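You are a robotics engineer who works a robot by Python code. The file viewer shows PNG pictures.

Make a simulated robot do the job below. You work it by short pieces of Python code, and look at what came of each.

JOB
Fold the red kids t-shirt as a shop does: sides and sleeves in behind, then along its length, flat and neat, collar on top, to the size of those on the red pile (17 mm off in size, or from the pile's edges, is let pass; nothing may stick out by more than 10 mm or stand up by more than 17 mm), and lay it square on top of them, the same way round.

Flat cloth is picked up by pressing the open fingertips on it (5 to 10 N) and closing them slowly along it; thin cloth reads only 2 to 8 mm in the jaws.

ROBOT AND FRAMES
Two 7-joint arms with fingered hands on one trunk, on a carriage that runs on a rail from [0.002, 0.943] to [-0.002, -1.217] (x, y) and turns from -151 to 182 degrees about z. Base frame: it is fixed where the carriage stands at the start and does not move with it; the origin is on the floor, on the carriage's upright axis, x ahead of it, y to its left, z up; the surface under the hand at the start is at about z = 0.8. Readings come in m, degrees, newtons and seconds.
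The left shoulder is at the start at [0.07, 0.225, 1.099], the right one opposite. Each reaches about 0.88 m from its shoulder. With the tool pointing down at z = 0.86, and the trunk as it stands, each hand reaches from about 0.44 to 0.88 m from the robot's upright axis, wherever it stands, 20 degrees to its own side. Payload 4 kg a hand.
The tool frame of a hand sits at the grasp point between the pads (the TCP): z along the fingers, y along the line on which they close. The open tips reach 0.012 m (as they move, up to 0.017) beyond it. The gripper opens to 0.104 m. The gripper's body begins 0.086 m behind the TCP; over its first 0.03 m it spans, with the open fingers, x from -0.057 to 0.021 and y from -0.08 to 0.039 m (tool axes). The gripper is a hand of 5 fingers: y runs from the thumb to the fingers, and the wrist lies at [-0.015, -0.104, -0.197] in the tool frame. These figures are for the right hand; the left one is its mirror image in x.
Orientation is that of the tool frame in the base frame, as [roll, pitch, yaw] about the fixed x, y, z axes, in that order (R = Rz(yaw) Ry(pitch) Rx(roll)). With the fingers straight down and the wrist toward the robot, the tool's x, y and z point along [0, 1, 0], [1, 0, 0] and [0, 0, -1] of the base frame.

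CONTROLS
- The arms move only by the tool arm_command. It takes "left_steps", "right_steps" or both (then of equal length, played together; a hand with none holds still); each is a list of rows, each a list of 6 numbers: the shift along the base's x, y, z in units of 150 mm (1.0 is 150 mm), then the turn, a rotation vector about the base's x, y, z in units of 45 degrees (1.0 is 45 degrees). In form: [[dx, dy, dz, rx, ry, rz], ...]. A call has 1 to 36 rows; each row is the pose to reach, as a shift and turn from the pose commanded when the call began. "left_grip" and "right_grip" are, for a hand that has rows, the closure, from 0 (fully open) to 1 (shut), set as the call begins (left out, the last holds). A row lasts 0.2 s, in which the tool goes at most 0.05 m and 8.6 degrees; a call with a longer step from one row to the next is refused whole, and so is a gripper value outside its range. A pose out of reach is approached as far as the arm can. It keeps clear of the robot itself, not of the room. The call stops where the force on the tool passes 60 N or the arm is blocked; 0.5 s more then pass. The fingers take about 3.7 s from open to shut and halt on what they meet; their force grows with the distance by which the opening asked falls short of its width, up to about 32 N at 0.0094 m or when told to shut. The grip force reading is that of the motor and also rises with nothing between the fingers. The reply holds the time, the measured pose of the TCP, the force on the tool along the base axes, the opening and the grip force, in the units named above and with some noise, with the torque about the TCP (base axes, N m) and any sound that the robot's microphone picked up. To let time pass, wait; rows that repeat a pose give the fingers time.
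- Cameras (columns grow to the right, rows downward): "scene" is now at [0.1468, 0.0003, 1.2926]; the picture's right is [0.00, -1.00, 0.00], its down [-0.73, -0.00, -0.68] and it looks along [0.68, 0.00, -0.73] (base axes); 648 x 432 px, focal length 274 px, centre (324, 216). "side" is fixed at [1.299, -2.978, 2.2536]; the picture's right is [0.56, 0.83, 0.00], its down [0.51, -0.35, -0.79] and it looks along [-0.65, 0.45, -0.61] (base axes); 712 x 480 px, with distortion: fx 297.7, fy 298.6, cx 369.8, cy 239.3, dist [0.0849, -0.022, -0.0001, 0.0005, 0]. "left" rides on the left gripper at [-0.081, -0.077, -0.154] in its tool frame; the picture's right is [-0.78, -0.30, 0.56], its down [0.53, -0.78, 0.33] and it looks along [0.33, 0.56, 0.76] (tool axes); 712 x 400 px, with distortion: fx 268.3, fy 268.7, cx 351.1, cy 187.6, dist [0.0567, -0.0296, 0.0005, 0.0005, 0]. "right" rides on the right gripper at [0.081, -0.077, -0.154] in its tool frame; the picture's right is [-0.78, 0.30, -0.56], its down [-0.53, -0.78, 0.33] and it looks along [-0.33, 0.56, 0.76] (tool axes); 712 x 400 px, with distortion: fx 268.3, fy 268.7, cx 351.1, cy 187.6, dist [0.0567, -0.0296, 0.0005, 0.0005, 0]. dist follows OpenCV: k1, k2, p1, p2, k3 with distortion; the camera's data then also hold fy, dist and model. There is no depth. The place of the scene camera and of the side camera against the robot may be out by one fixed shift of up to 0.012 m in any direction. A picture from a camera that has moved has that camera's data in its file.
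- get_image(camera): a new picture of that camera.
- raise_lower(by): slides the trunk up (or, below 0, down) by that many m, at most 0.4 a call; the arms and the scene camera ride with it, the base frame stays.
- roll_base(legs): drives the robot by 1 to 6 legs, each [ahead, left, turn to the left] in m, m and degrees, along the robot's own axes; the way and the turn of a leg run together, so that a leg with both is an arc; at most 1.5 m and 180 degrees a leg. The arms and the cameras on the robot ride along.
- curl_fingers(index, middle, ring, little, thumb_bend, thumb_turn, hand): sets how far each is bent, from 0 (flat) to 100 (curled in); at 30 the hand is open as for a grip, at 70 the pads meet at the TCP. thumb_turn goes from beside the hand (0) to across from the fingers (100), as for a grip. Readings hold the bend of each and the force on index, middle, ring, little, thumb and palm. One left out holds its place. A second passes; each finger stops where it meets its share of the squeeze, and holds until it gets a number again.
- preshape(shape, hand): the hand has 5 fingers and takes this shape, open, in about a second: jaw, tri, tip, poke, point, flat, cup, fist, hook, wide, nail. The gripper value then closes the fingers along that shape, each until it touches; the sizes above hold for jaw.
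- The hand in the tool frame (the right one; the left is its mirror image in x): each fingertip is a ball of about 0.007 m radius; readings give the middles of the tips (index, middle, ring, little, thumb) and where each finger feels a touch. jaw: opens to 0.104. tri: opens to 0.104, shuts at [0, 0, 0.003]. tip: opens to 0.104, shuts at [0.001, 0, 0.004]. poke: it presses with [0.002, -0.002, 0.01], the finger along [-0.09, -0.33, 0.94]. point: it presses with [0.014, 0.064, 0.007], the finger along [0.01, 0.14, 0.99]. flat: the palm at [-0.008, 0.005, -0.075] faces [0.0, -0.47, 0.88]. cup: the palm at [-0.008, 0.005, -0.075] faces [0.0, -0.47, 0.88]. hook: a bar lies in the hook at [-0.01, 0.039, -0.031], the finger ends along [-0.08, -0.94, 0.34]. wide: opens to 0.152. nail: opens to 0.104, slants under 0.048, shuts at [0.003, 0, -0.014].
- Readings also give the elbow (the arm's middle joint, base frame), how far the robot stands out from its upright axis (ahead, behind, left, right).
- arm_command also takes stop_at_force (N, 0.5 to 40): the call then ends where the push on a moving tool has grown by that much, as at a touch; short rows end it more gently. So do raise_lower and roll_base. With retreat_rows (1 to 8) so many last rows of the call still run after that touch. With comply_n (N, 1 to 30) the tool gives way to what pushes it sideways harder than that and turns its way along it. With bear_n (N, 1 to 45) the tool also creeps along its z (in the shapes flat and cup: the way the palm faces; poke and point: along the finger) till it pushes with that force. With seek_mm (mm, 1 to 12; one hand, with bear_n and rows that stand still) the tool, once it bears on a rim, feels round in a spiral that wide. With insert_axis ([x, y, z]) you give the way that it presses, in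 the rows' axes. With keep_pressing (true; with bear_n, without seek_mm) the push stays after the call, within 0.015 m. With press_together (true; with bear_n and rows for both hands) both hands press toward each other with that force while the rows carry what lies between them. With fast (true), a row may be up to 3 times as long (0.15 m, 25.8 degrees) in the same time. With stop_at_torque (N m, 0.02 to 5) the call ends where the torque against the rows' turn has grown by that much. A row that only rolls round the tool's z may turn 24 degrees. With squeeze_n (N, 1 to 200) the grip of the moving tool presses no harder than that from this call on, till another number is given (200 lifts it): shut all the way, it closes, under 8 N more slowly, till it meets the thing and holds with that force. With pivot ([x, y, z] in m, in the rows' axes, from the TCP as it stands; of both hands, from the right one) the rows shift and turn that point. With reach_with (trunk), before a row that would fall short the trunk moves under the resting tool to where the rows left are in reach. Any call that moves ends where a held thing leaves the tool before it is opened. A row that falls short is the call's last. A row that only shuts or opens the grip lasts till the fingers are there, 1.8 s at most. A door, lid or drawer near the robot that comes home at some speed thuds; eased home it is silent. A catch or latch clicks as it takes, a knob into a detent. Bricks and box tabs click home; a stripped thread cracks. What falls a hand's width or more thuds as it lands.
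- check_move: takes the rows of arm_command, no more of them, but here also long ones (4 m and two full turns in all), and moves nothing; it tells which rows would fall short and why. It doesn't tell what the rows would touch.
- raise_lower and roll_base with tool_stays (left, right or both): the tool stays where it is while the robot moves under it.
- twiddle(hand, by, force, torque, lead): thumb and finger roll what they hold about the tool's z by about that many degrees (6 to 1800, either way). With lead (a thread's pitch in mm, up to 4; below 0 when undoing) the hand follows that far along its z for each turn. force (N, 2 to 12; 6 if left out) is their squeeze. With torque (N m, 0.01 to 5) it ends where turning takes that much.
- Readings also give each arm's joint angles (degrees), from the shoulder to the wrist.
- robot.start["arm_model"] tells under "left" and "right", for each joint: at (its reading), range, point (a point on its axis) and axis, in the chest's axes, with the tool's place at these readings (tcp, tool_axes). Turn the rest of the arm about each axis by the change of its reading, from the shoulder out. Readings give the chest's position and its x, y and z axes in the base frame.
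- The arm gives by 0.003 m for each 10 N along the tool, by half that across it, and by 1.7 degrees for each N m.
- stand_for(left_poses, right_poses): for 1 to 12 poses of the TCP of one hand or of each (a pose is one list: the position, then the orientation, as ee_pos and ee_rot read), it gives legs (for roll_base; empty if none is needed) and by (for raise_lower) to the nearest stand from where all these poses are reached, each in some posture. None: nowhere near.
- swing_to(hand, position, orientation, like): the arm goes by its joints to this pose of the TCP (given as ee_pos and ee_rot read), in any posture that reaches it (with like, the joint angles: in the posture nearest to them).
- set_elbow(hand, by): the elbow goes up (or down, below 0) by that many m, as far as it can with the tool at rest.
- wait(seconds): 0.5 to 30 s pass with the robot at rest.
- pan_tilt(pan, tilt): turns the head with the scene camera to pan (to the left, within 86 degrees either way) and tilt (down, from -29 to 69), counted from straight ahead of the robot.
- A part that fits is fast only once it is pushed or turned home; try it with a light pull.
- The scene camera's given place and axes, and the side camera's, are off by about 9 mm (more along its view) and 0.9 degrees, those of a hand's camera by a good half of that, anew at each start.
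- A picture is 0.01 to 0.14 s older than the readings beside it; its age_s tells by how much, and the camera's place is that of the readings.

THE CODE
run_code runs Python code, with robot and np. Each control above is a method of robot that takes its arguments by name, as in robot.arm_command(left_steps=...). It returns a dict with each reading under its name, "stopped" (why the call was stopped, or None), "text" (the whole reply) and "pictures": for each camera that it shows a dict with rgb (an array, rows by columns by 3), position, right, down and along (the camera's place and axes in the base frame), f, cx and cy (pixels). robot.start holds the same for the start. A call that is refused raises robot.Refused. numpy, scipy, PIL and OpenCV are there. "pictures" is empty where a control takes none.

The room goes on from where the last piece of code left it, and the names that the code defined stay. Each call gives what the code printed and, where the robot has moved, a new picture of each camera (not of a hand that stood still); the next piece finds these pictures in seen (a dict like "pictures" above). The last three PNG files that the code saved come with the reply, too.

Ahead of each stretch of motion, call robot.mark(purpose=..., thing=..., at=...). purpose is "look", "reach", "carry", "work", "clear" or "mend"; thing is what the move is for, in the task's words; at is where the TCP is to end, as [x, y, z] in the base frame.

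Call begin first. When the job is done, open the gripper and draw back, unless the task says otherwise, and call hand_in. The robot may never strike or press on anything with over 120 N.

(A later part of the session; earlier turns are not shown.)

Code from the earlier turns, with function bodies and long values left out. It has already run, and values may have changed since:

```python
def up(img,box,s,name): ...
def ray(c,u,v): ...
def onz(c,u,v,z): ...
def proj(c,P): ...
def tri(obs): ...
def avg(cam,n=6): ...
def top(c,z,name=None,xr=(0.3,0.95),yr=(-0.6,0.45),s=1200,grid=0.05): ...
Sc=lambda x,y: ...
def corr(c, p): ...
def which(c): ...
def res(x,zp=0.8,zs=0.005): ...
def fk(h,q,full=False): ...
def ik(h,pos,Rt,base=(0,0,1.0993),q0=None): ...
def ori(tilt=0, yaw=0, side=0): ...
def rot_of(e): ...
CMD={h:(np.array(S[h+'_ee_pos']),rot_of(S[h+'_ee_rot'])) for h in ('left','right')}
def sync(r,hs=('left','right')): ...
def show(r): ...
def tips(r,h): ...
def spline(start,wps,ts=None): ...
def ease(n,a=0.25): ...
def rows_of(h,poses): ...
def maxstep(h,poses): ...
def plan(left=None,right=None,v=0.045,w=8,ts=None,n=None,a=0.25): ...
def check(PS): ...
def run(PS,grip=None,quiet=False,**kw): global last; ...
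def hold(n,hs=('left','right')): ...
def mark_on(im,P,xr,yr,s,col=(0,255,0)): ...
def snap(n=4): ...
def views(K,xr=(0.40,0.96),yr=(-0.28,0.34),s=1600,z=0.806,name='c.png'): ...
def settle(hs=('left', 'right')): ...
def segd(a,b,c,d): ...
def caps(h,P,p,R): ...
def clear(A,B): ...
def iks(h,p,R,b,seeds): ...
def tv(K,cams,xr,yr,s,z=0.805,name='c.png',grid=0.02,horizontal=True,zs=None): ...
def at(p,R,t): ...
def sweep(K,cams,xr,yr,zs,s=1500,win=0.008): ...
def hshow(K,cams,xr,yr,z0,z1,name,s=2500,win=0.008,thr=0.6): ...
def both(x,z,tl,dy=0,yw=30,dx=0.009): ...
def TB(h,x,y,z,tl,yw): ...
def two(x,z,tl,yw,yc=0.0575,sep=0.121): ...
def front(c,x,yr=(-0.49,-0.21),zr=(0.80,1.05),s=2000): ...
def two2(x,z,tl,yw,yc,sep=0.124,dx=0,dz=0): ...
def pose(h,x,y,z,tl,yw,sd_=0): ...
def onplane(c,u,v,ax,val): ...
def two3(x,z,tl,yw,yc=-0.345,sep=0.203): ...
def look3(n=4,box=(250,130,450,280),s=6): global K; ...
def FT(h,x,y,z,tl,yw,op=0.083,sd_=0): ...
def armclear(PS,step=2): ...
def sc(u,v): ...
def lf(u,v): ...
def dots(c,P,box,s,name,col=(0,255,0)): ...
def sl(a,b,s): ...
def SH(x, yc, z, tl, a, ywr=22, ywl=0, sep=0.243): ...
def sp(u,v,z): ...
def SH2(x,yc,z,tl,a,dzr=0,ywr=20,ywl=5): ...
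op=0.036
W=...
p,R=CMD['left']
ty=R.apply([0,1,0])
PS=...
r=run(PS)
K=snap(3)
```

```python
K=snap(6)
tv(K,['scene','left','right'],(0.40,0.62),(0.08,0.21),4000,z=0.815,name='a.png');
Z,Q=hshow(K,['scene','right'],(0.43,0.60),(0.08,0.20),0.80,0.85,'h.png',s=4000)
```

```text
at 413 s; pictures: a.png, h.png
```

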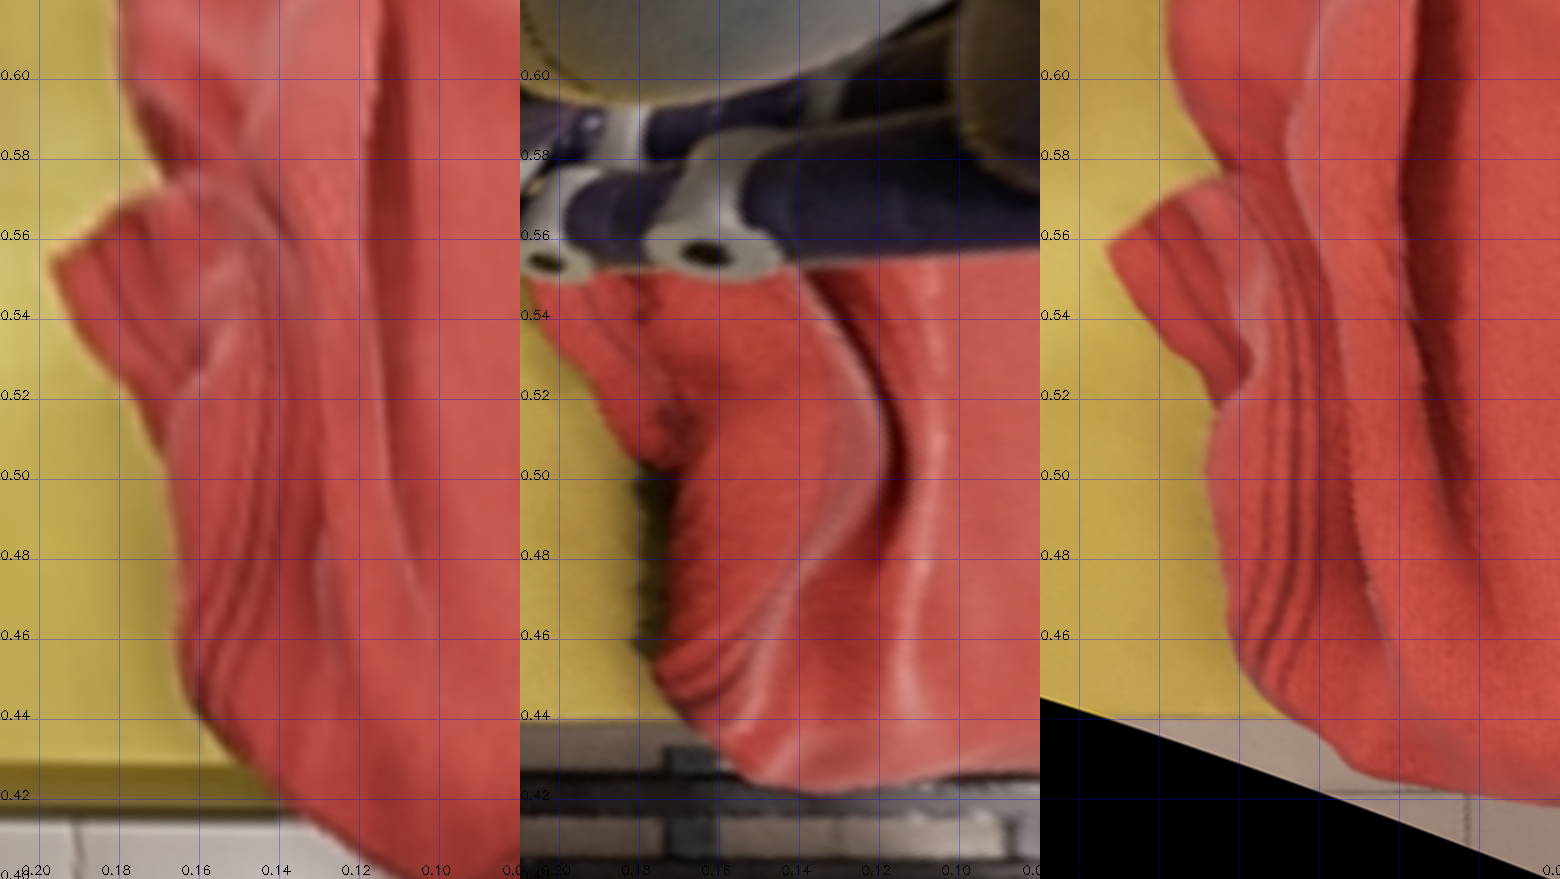

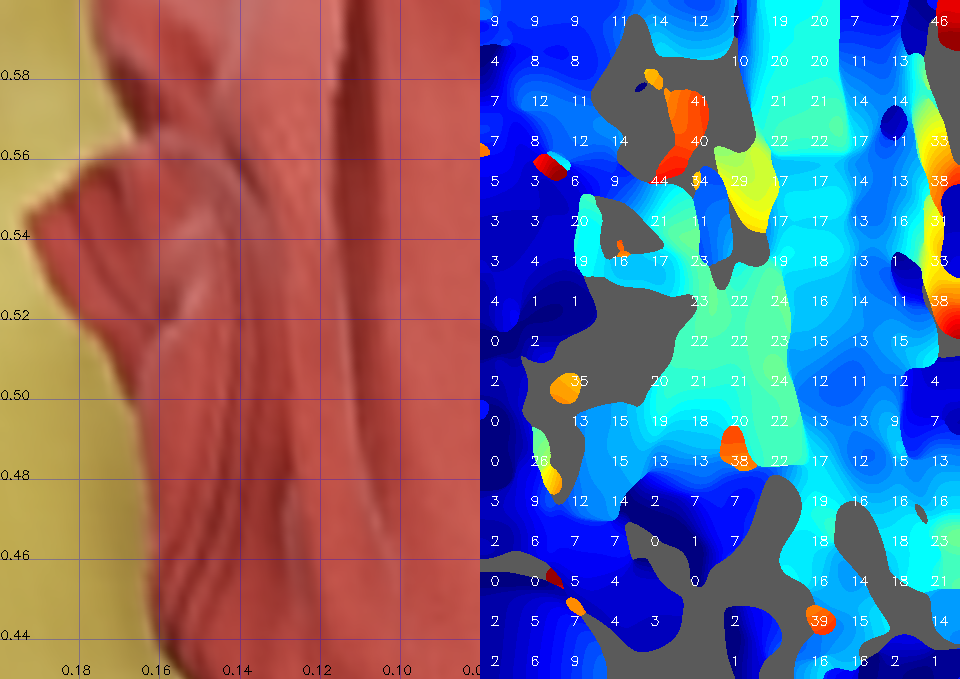

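```python
op=0.042
def TT(h,x,y,z,tl,yw,op=0.04,sd_=0):
    m=1 if h=='right' else -1
    return at((x,y,z),ori(tl,m*yw,m*sd_),(0,-(op/2+0.008),0.003))
W=[TT('left',0.50,0.215,0.865,10,96,op),TT('left',0.481,0.192,0.835,16,88,op),TT('left',0.480,0.182,0.8125,16,88,op),TT('left',0.480,0.170,0.8100,16,88,op)]
PS=plan(left=W,n=13,ts=[0,0.4,0.63,0.83,1])
check(PS);print(maxstep('left',PS['left']),W[-1][0])
robot.mark(purpose="mend",thing="left shoulder of the red t-shirt, to free the sleeve",at=list(W[-1][0]))
r=run(PS,grip=1-op/0.104)
print(tips(r,'left').round(4))
K=snap(3)
up(K['scene']['rgb'],(225,200,325,290),9,'a.png')
up(K['left']['rgb'],(250,100,510,350),4,'l.png')
```

```text
13 rows: every row is in reach
left fingertips at the last pose, as now bent (base frame): [[0.474, 0.138, 0.816], [0.493, 0.14, 0.816], [0.508, 0.14, 0.82], [0.524, 0.143, 0.833], [0.482, 0.145, 0.818]]
(np.float64(0.021684547846596507), np.float64(5.2243980231678)) [0.48094402 0.1429668  0.82087727]
t 415.4 stopped None base [0.0005, 0.0371, 0.2] chest z 1.0964
left [0.4807, 0.1437, 0.8205] [163.8, 0.2, 1.8] F [0.1, 0.6, 2.2] w 0.0426 gf 0.2 ff [0.0, 0.0, 0.0, 0.0, 2.3, 0.0] q [49, 50, -56, 104, 106, -59, -53]
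right [0.5598, -0.0708, 0.9597] [-174.9, -0.1, 119.9] F [0.8, -0.7, 0.2] w 0.0423 gf 0.1 ff [0.1, 0.0, 0.1, 0.0, 0.0, 0.1] q [69, 33, -49, 105, 62, -94, 28]
  > left joints allow a turn about the tool's z of: [150.0, -180.0]
[[0.4753 0.1155 0.8243]
 [0.4927 0.1158 0.8243]
 [0.5095 0.1177 0.8282]
 [0.524  0.1184 0.8407]
 [0.4801 0.1703 0.809 ]]
at 415 s; pictures: scene, left, side, a.png, l.png
```

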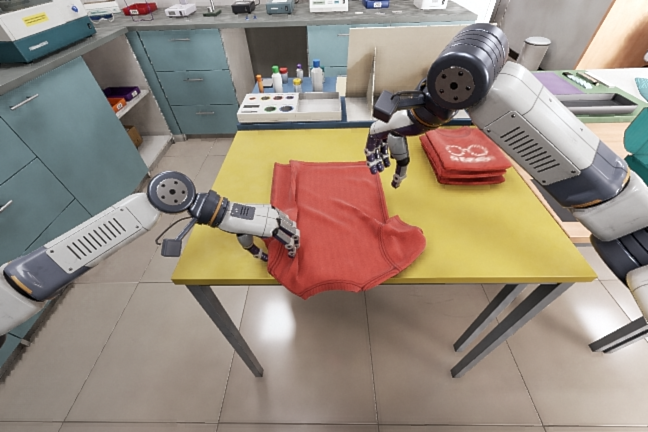

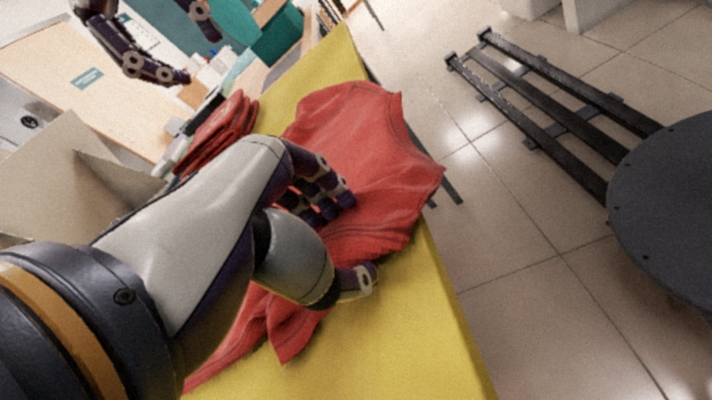

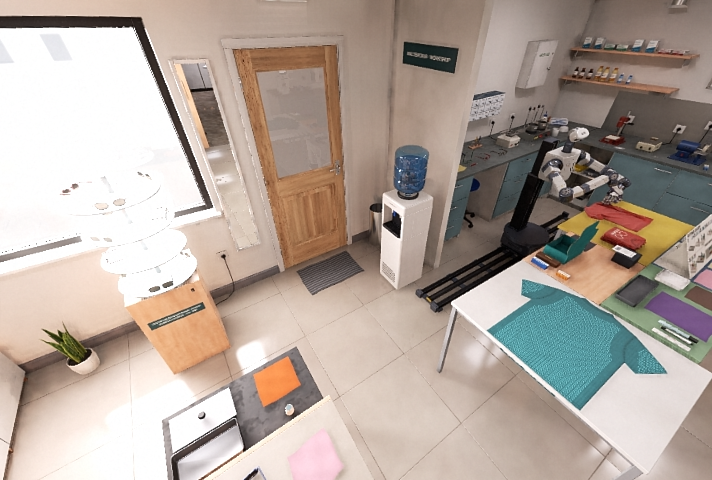

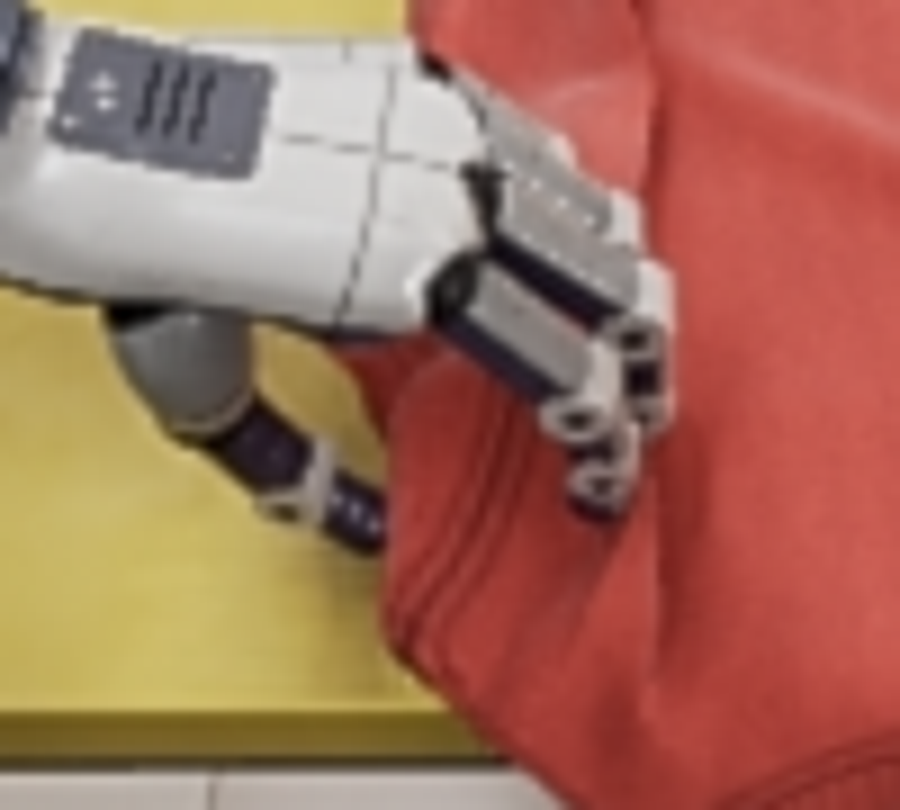

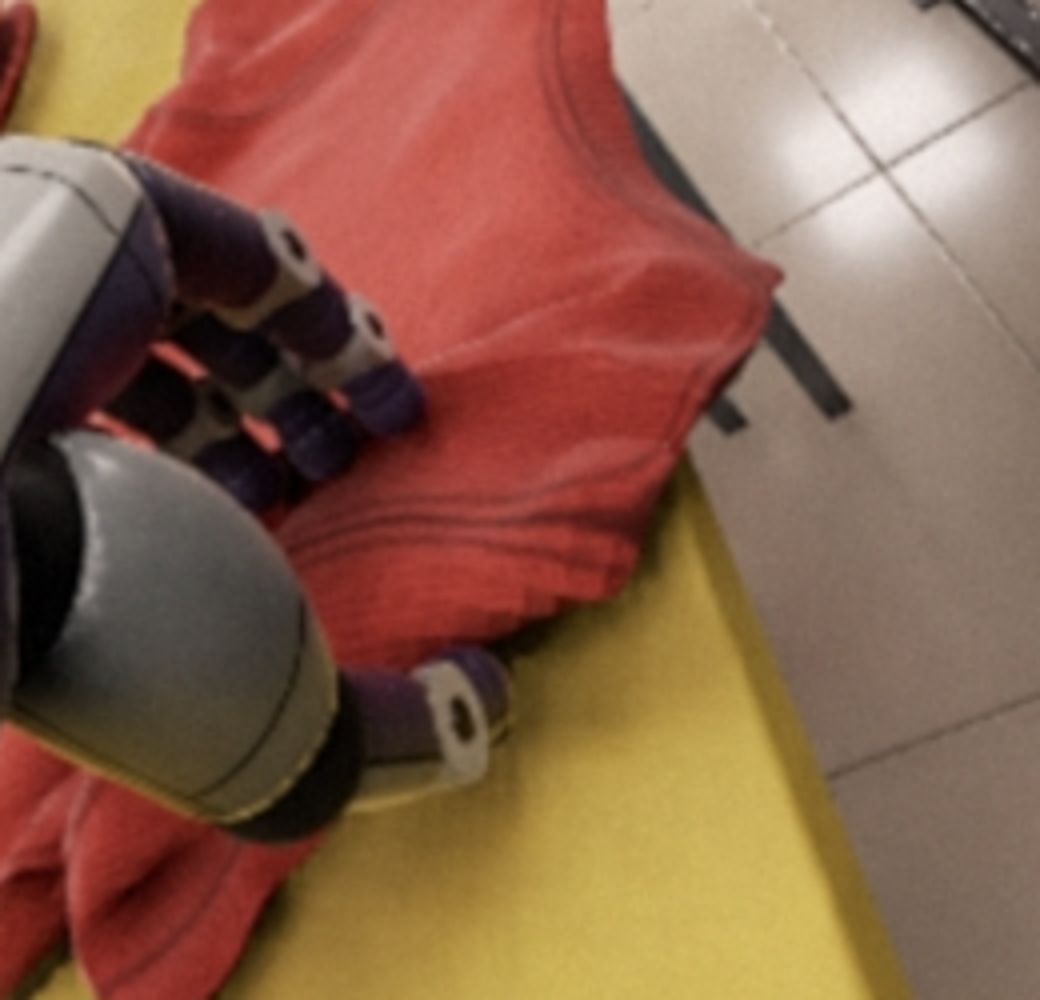

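```python
p,R=CMD['left']
dz=[-0.001,-0.002,-0.003,-0.0035,-0.0035,-0.003,-0.002,-0.001,0,0]
r=run({'left':[(p+[0,0,d],R) for d in dz]},grip=1)
PS=plan(left=[pose('left',0.483,0.146,0.85,12,88),pose('left',0.492,0.142,0.89,0,88),pose('left',0.50,0.135,0.925,-14,88)],v=0.022)
check(PS);print(armclear(PS))
r=run(PS)
K=snap(3)
up(K['scene']['rgb'],(190,150,340,300),7,'a.png')
up(K['left']['rgb'],(200,0,712,400),3,'l.png')
up(K['right']['rgb'],(0,0,350,250),4,'r.png')
```

```text
t 417.9 stopped None base [0.0005, 0.0371, 0.2] chest z 1.0964
left [0.481, 0.1434, 0.8198] [163.7, 0.2, 1.8] F [0.0, 0.0, 0.1] w 0.0 gf 32.2 ff [0.0, 0.0, 0.0, 0.1, 0.0, 0.0] q [49, 50, -56, 104, 106, -59, -53]
right [0.5599, -0.0709, 0.9598] [-174.9, -0.1, 119.9] F [0.7, -0.7, 0.2] w 0.0423 gf 0.0 ff [0.0, 0.1, 0.1, 0.0, 0.0, 0.1] q [69, 33, -49, 105, 62, -94, 28]
  > left joints allow a turn about the tool's z of: [150.0, -180.0]
8 rows: every row is in reach
left fingertips at the last pose, as now bent (base frame): [[0.493, 0.13, 0.918], [0.512, 0.134, 0.918], [0.528, 0.136, 0.924], [0.543, 0.132, 0.935], [0.499, 0.145, 0.922]]
[np.float64(0.176), np.float64(0.156), np.float64(0.136), np.float64(0.121), np.float64(0.118)]
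t 420.0 stopped None base [0.0005, 0.0371, 0.2] chest z 1.0963
left [0.4999, 0.1356, 0.9238] [-166.0, 0.1, 1.9] F [0.1, -0.2, -0.6] w 0.0 gf 32.2 ff [0.0, 0.0, 0.0, 0.0, 0.1, 0.0] q [77, 36, -65, 101, 93, -88, -25]
right [0.5599, -0.0709, 0.9597] [-174.9, -0.1, 119.9] F [0.9, -0.6, 0.0] w 0.0423 gf 0.0 ff [0.1, 0.0, 0.0, 0.1, 0.0, 0.0] q [69, 33, -49, 105, 62, -94, 28]
  > left joints allow a turn about the tool's z of: [140.0, -200.0]
at 420 s; pictures: scene, left, side, a.png, l.png, r.png
```

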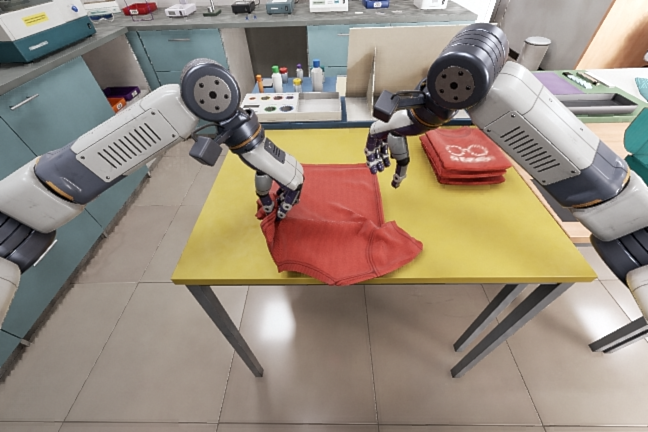

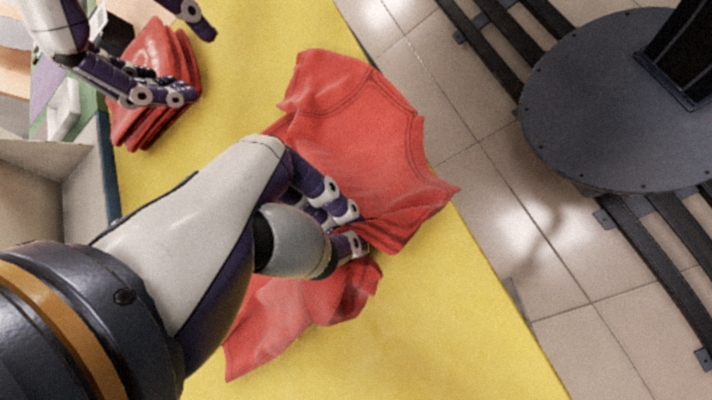

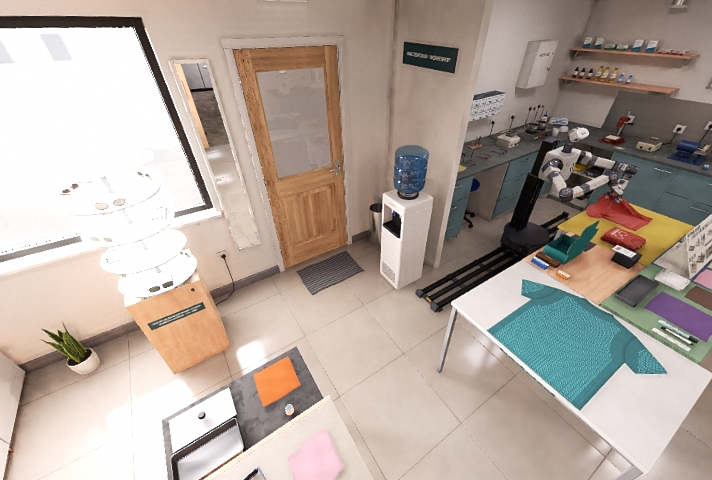

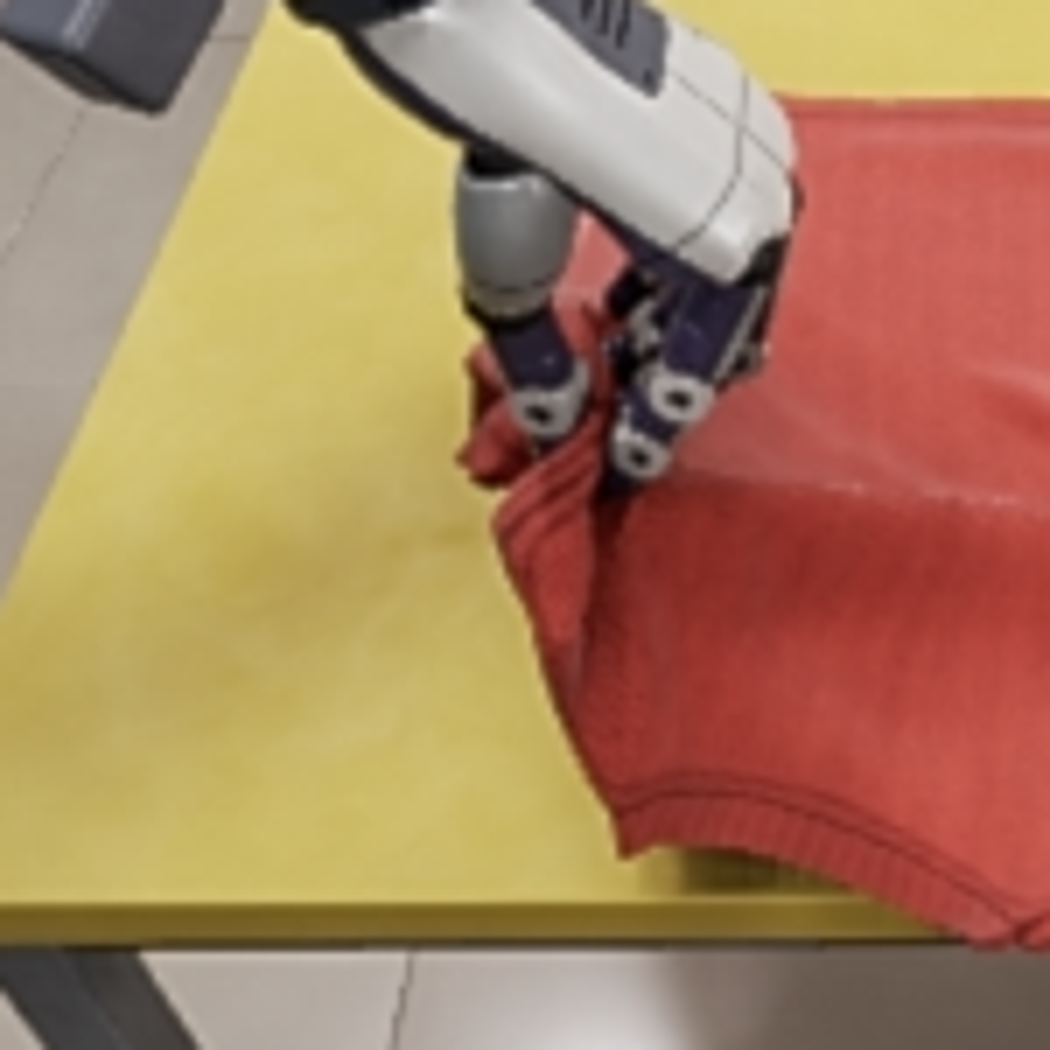

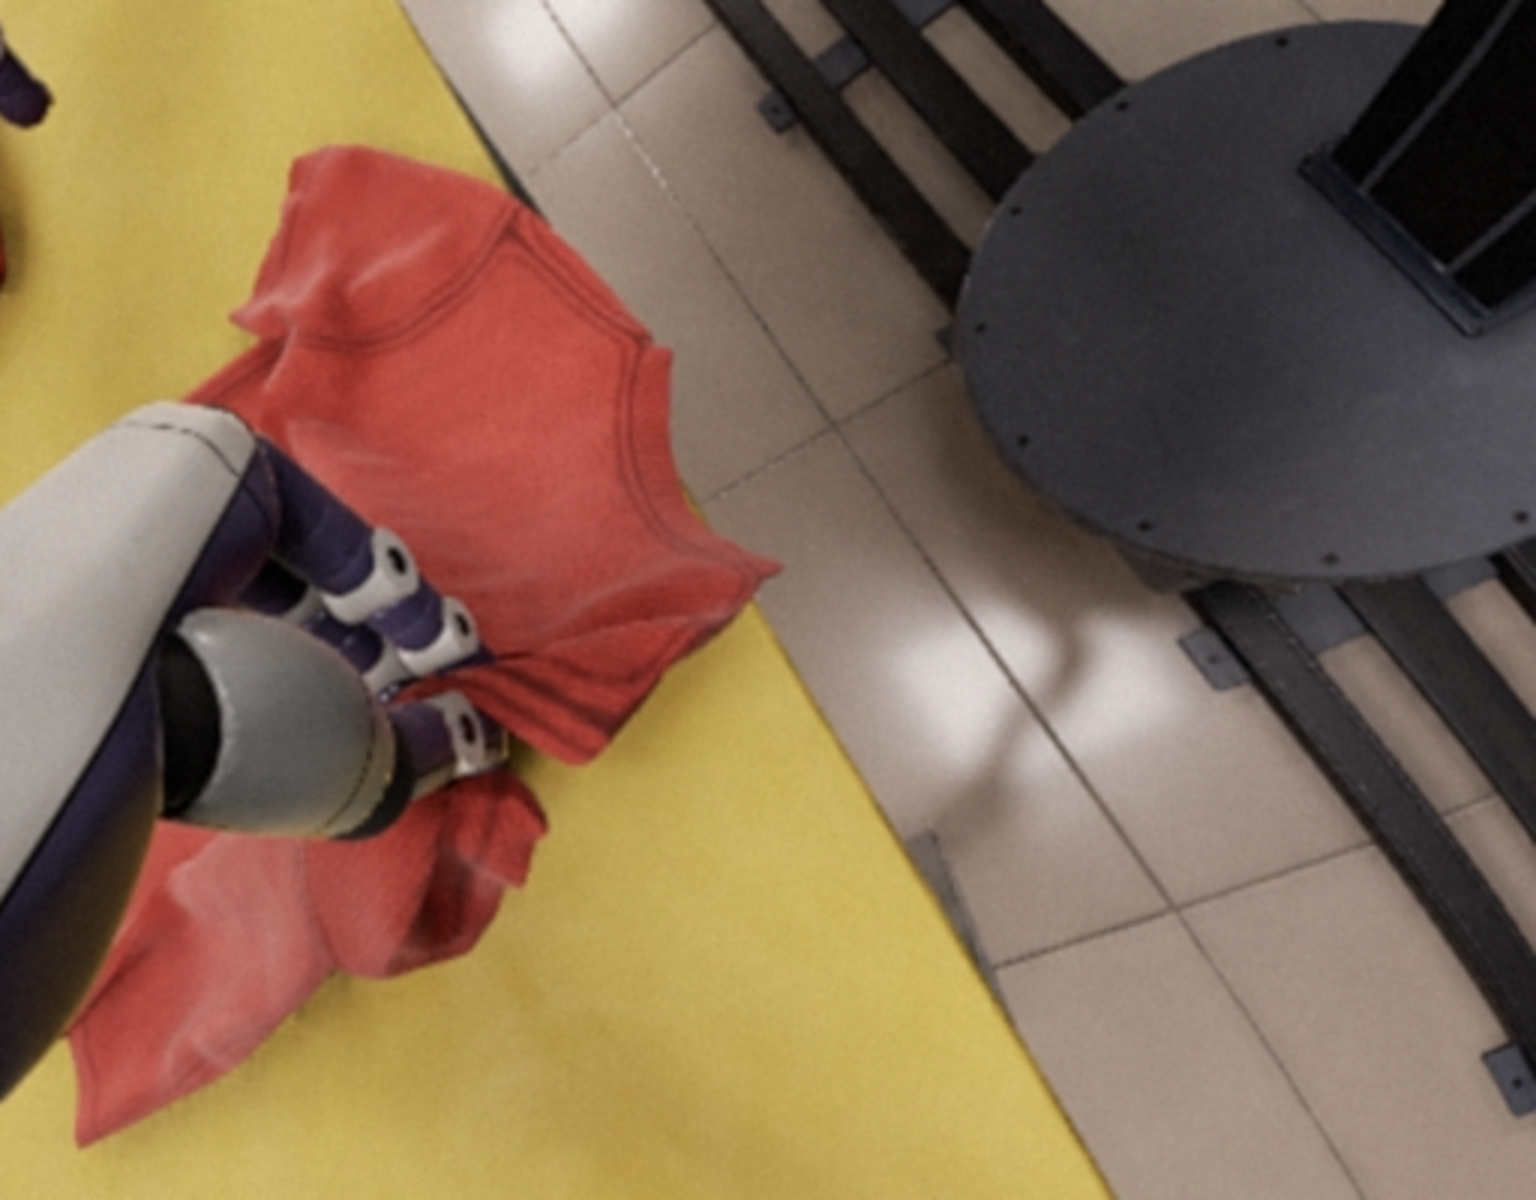

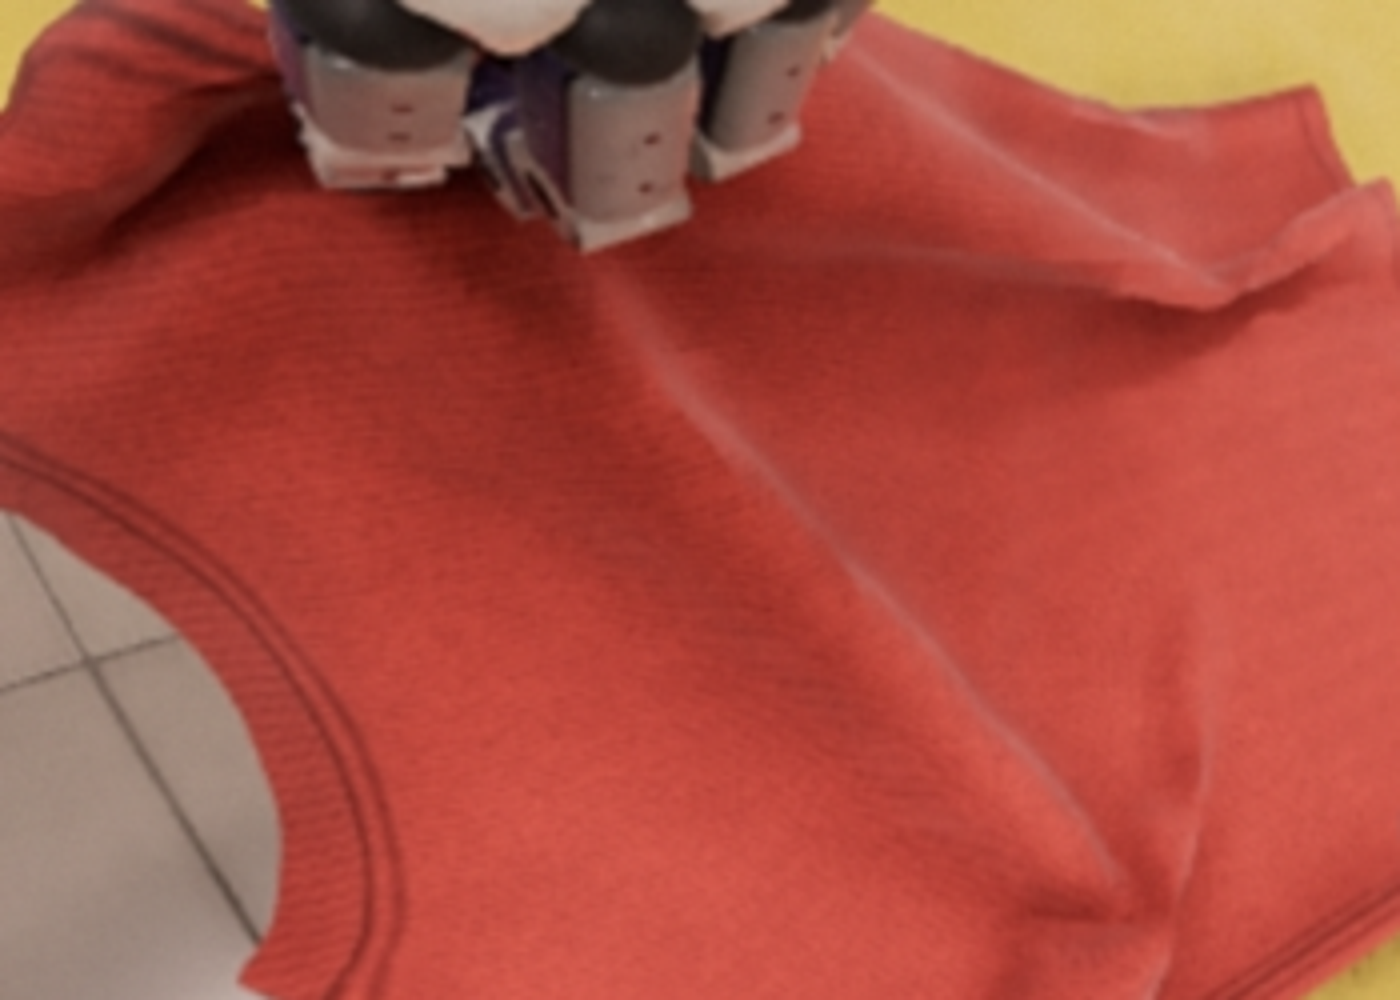

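```python
K=snap(6)
up(K['scene']['rgb'],(240,185,310,245),14,'a.png')
up(K['left']['rgb'],(280,220,420,350),8,'l.png')
S=avg('side',8)
up(S['rgb'],(580,170,660,240),12,'b.png')
print(tri([(K['scene'],190+460/7-.43,150+460/7-.43),(K['left'],200+523/3-.33,884/3-.33)]))
print(tri([(K['scene'],190+497/7-.43,150+487/7-.43),(K['left'],200+545/3-.33,825/3-.33)]))
```

```text
(array([0.50559854, 0.17527873, 0.9127663 ]), [array([-0.9,  0.6]), array([-2.7, -1.6])])
(array([0.49560754, 0.16477705, 0.91154892]), [array([-1.4,  1. ]), array([-4.1, -2.4])])
at 420 s; pictures: a.png, l.png, b.png
```

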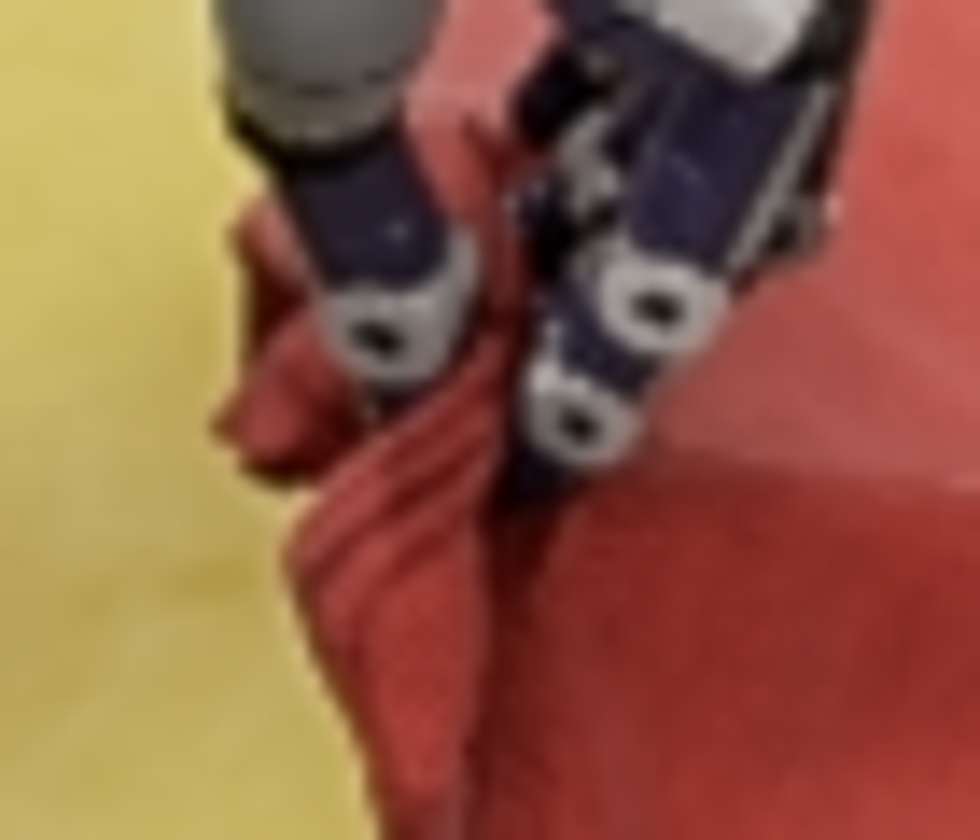

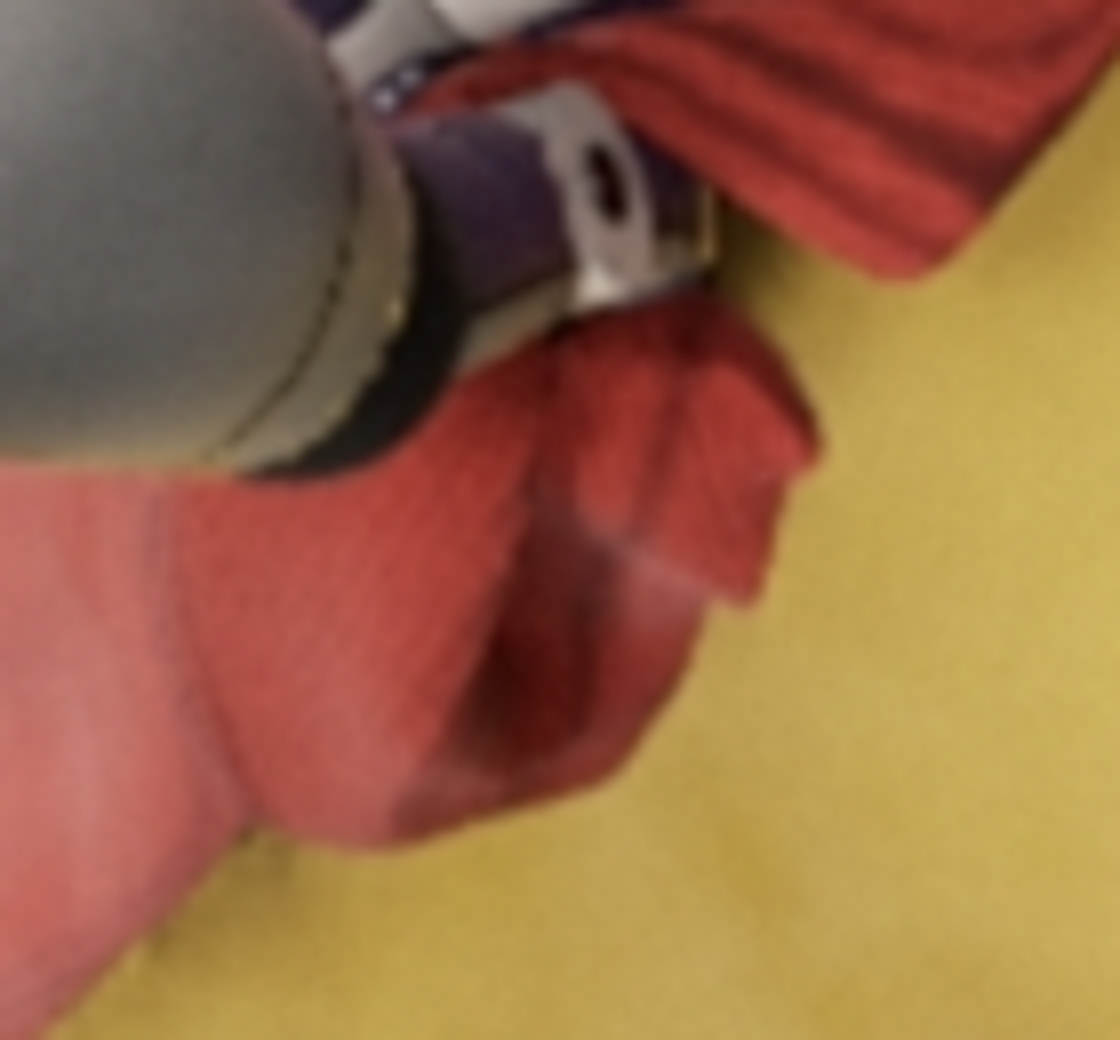

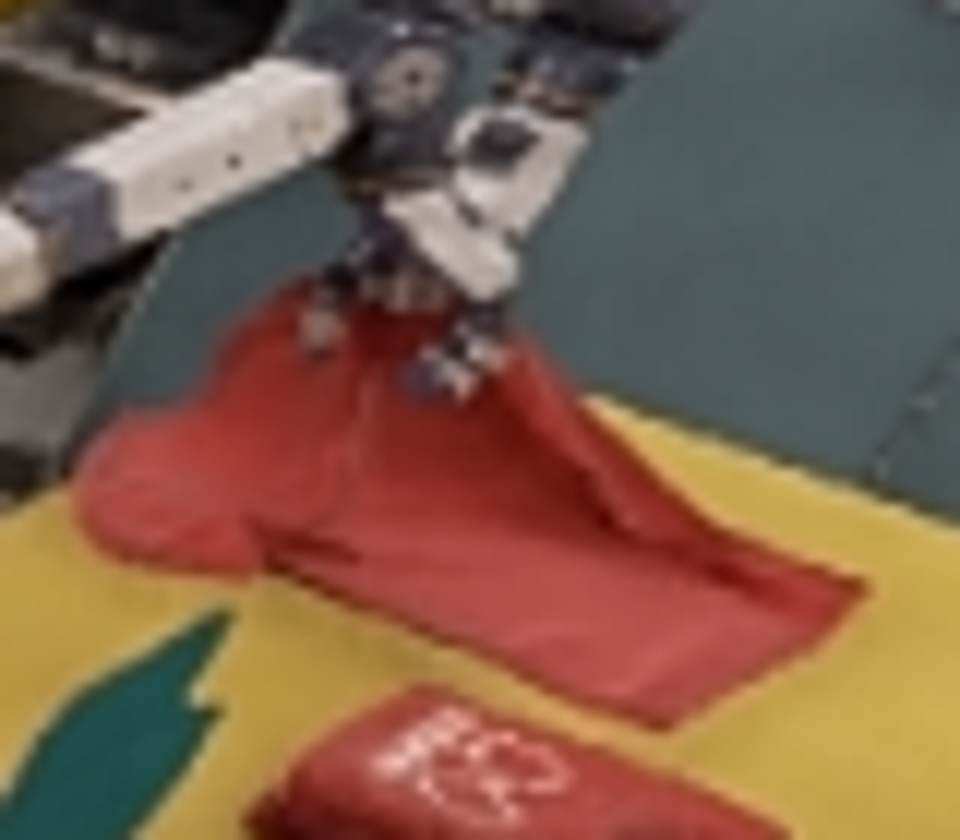

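```python
PS=plan(left=[pose('left',0.497,0.155,0.885,-12,88),pose('left',0.492,0.158,0.845,-8,88),pose('left',0.487,0.135,0.822,-2,88)],v=0.024)
r=run(PS,quiet=True)
K=snap(2)
up(K['scene']['rgb'],(225,200,325,290),9,'a.png')
up(K['left']['rgb'],(250,100,510,380),4,'l.png')
show(r)
```

```text
t 421.9 stopped None base [0.0005, 0.0371, 0.2] chest z 1.0954
left [0.4861, 0.1355, 0.8212] [-178.2, 0.1, 1.9] F [0.0, -0.1, 0.5] w 0.0 gf 32.5 ff [0.0, 0.0, 0.0, 0.1, 0.1, 0.0] q [61, 43, -65, 104, 91, -70, -35]
right [0.5598, -0.0709, 0.9598] [-174.9, -0.1, 119.9] F [0.9, -0.4, 0.3] w 0.0423 gf 0.1 ff [0.1, 0.0, 0.0, 0.0, 0.0, 0.1] q [69, 33, -49, 105, 62, -94, 28]
  > left joints allow a turn about the tool's z of: [150.0, -180.0]
at 422 s; pictures: scene, left, side, a.png, l.png
```

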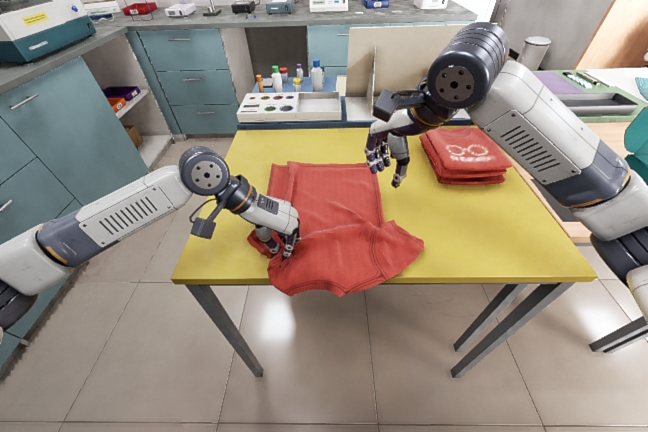

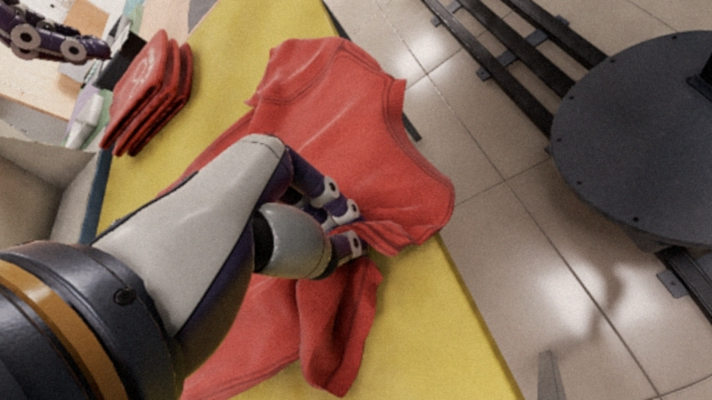

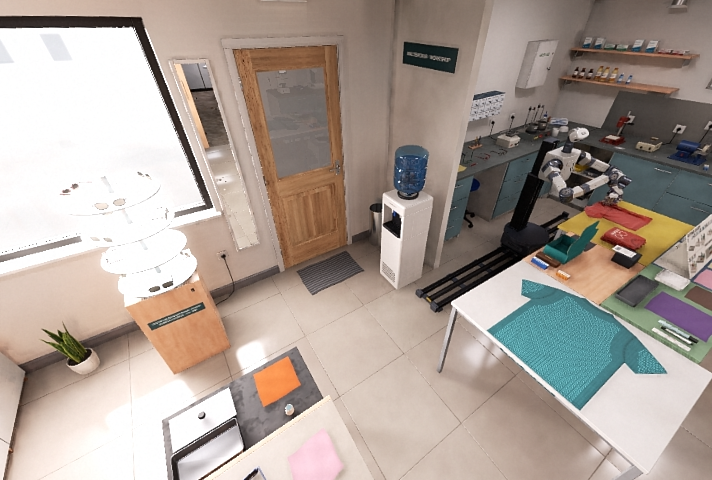

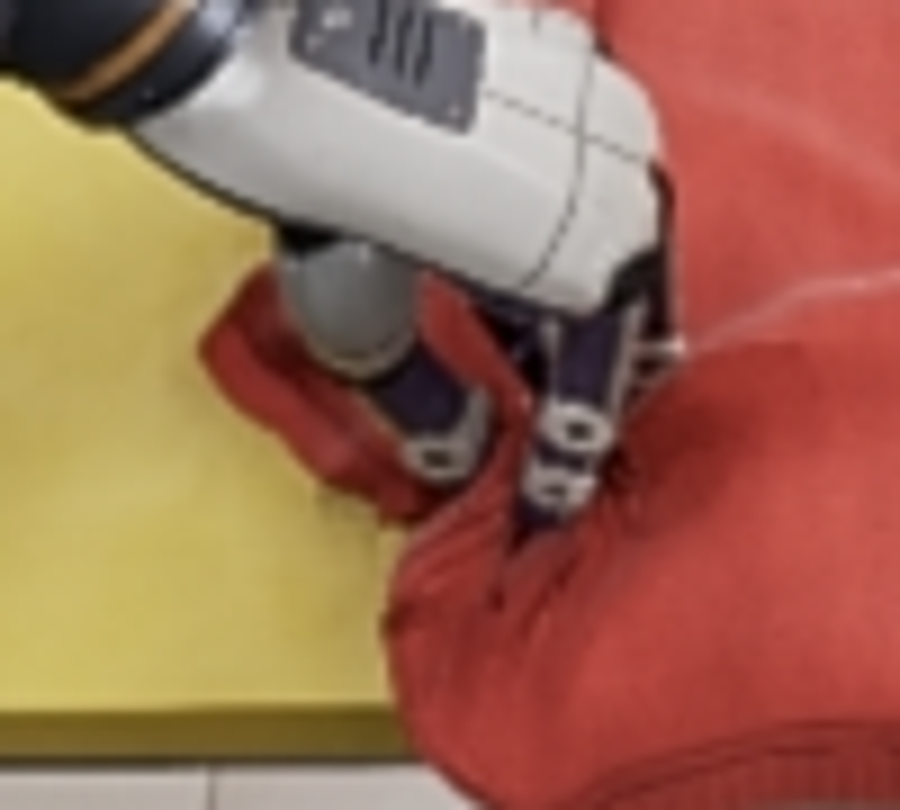

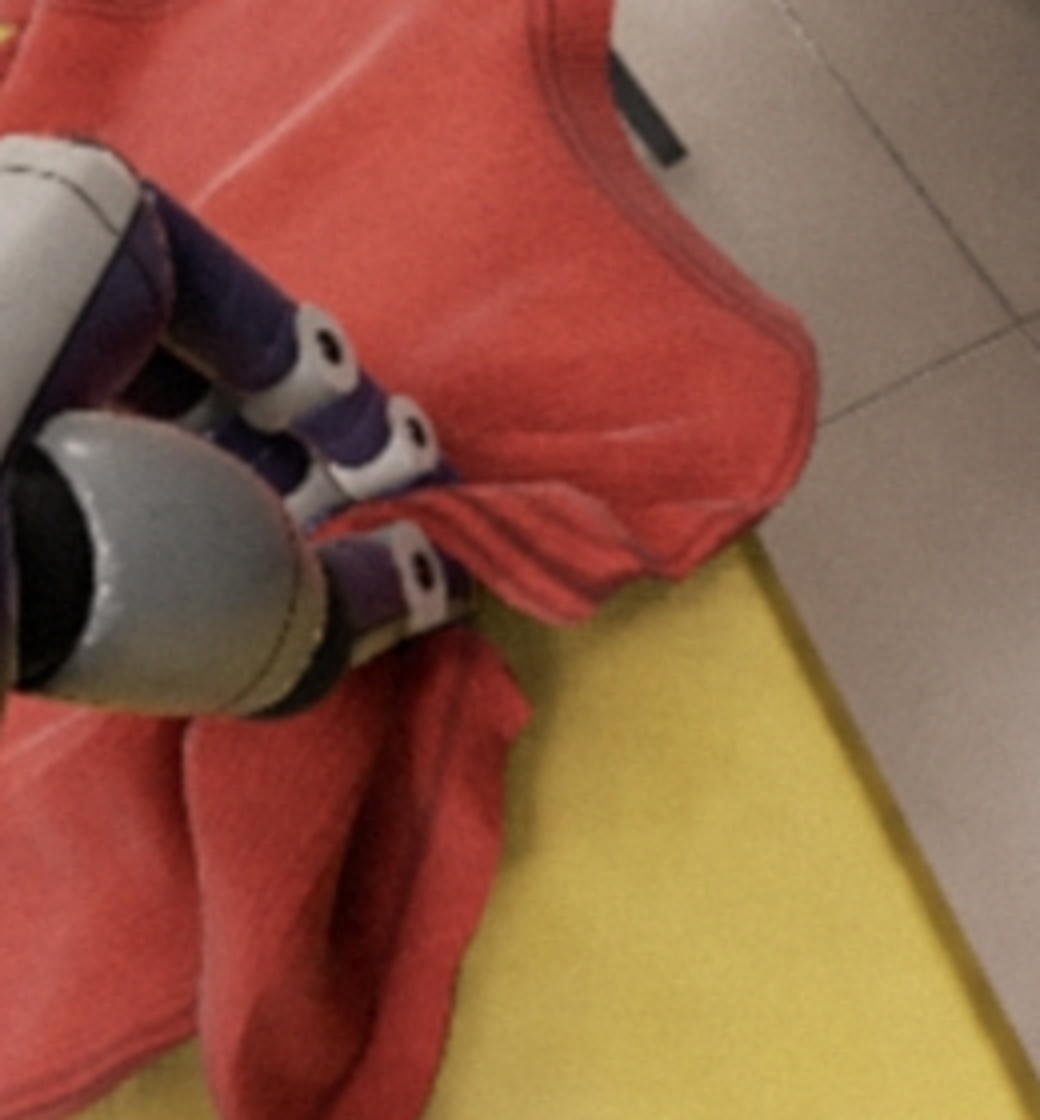

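```python
PS=plan(left=[pose('left',0.487,0.135,0.817,0,88)],n=7)
r=run(PS,grip=0.6,quiet=True)
PS=plan(left=[pose('left',0.488,0.137,0.85,2,86),pose('left',0.495,0.185,0.885,8,70)],v=0.025)
r=run(PS)
K=snap(5)
up(K['scene']['rgb'],(225,200,325,290),9,'a.png')
up(K['left']['rgb'],(250,50,560,350),4,'l.png')
tv(K,['scene','left','right'],(0.40,0.62),(0.10,0.24),3700,z=0.812,name='t.png');
```

```text
t 425.2 stopped None base [0.0005, 0.0371, 0.2] chest z 1.0954
left [0.4948, 0.1852, 0.8842] [171.6, 0.1, 19.7] F [0.1, -0.5, 0.0] w 0.0408 gf 0.0 ff [0.0, 0.0, 0.0, 0.1, 0.0, 0.0] q [58, 57, -55, 112, 94, -60, -24]
right [0.5598, -0.071, 0.9596] [-174.9, -0.1, 119.9] F [0.9, -0.7, 0.2] w 0.0423 gf 0.0 ff [0.0, 0.1, 0.0, 0.1, 0.1, 0.1] q [69, 33, -49, 105, 62, -94, 28]
  > left joints allow a turn about the tool's z of: [170.0, -170.0]
at 425 s; pictures: scene, left, side, a.png, l.png, t.png
```

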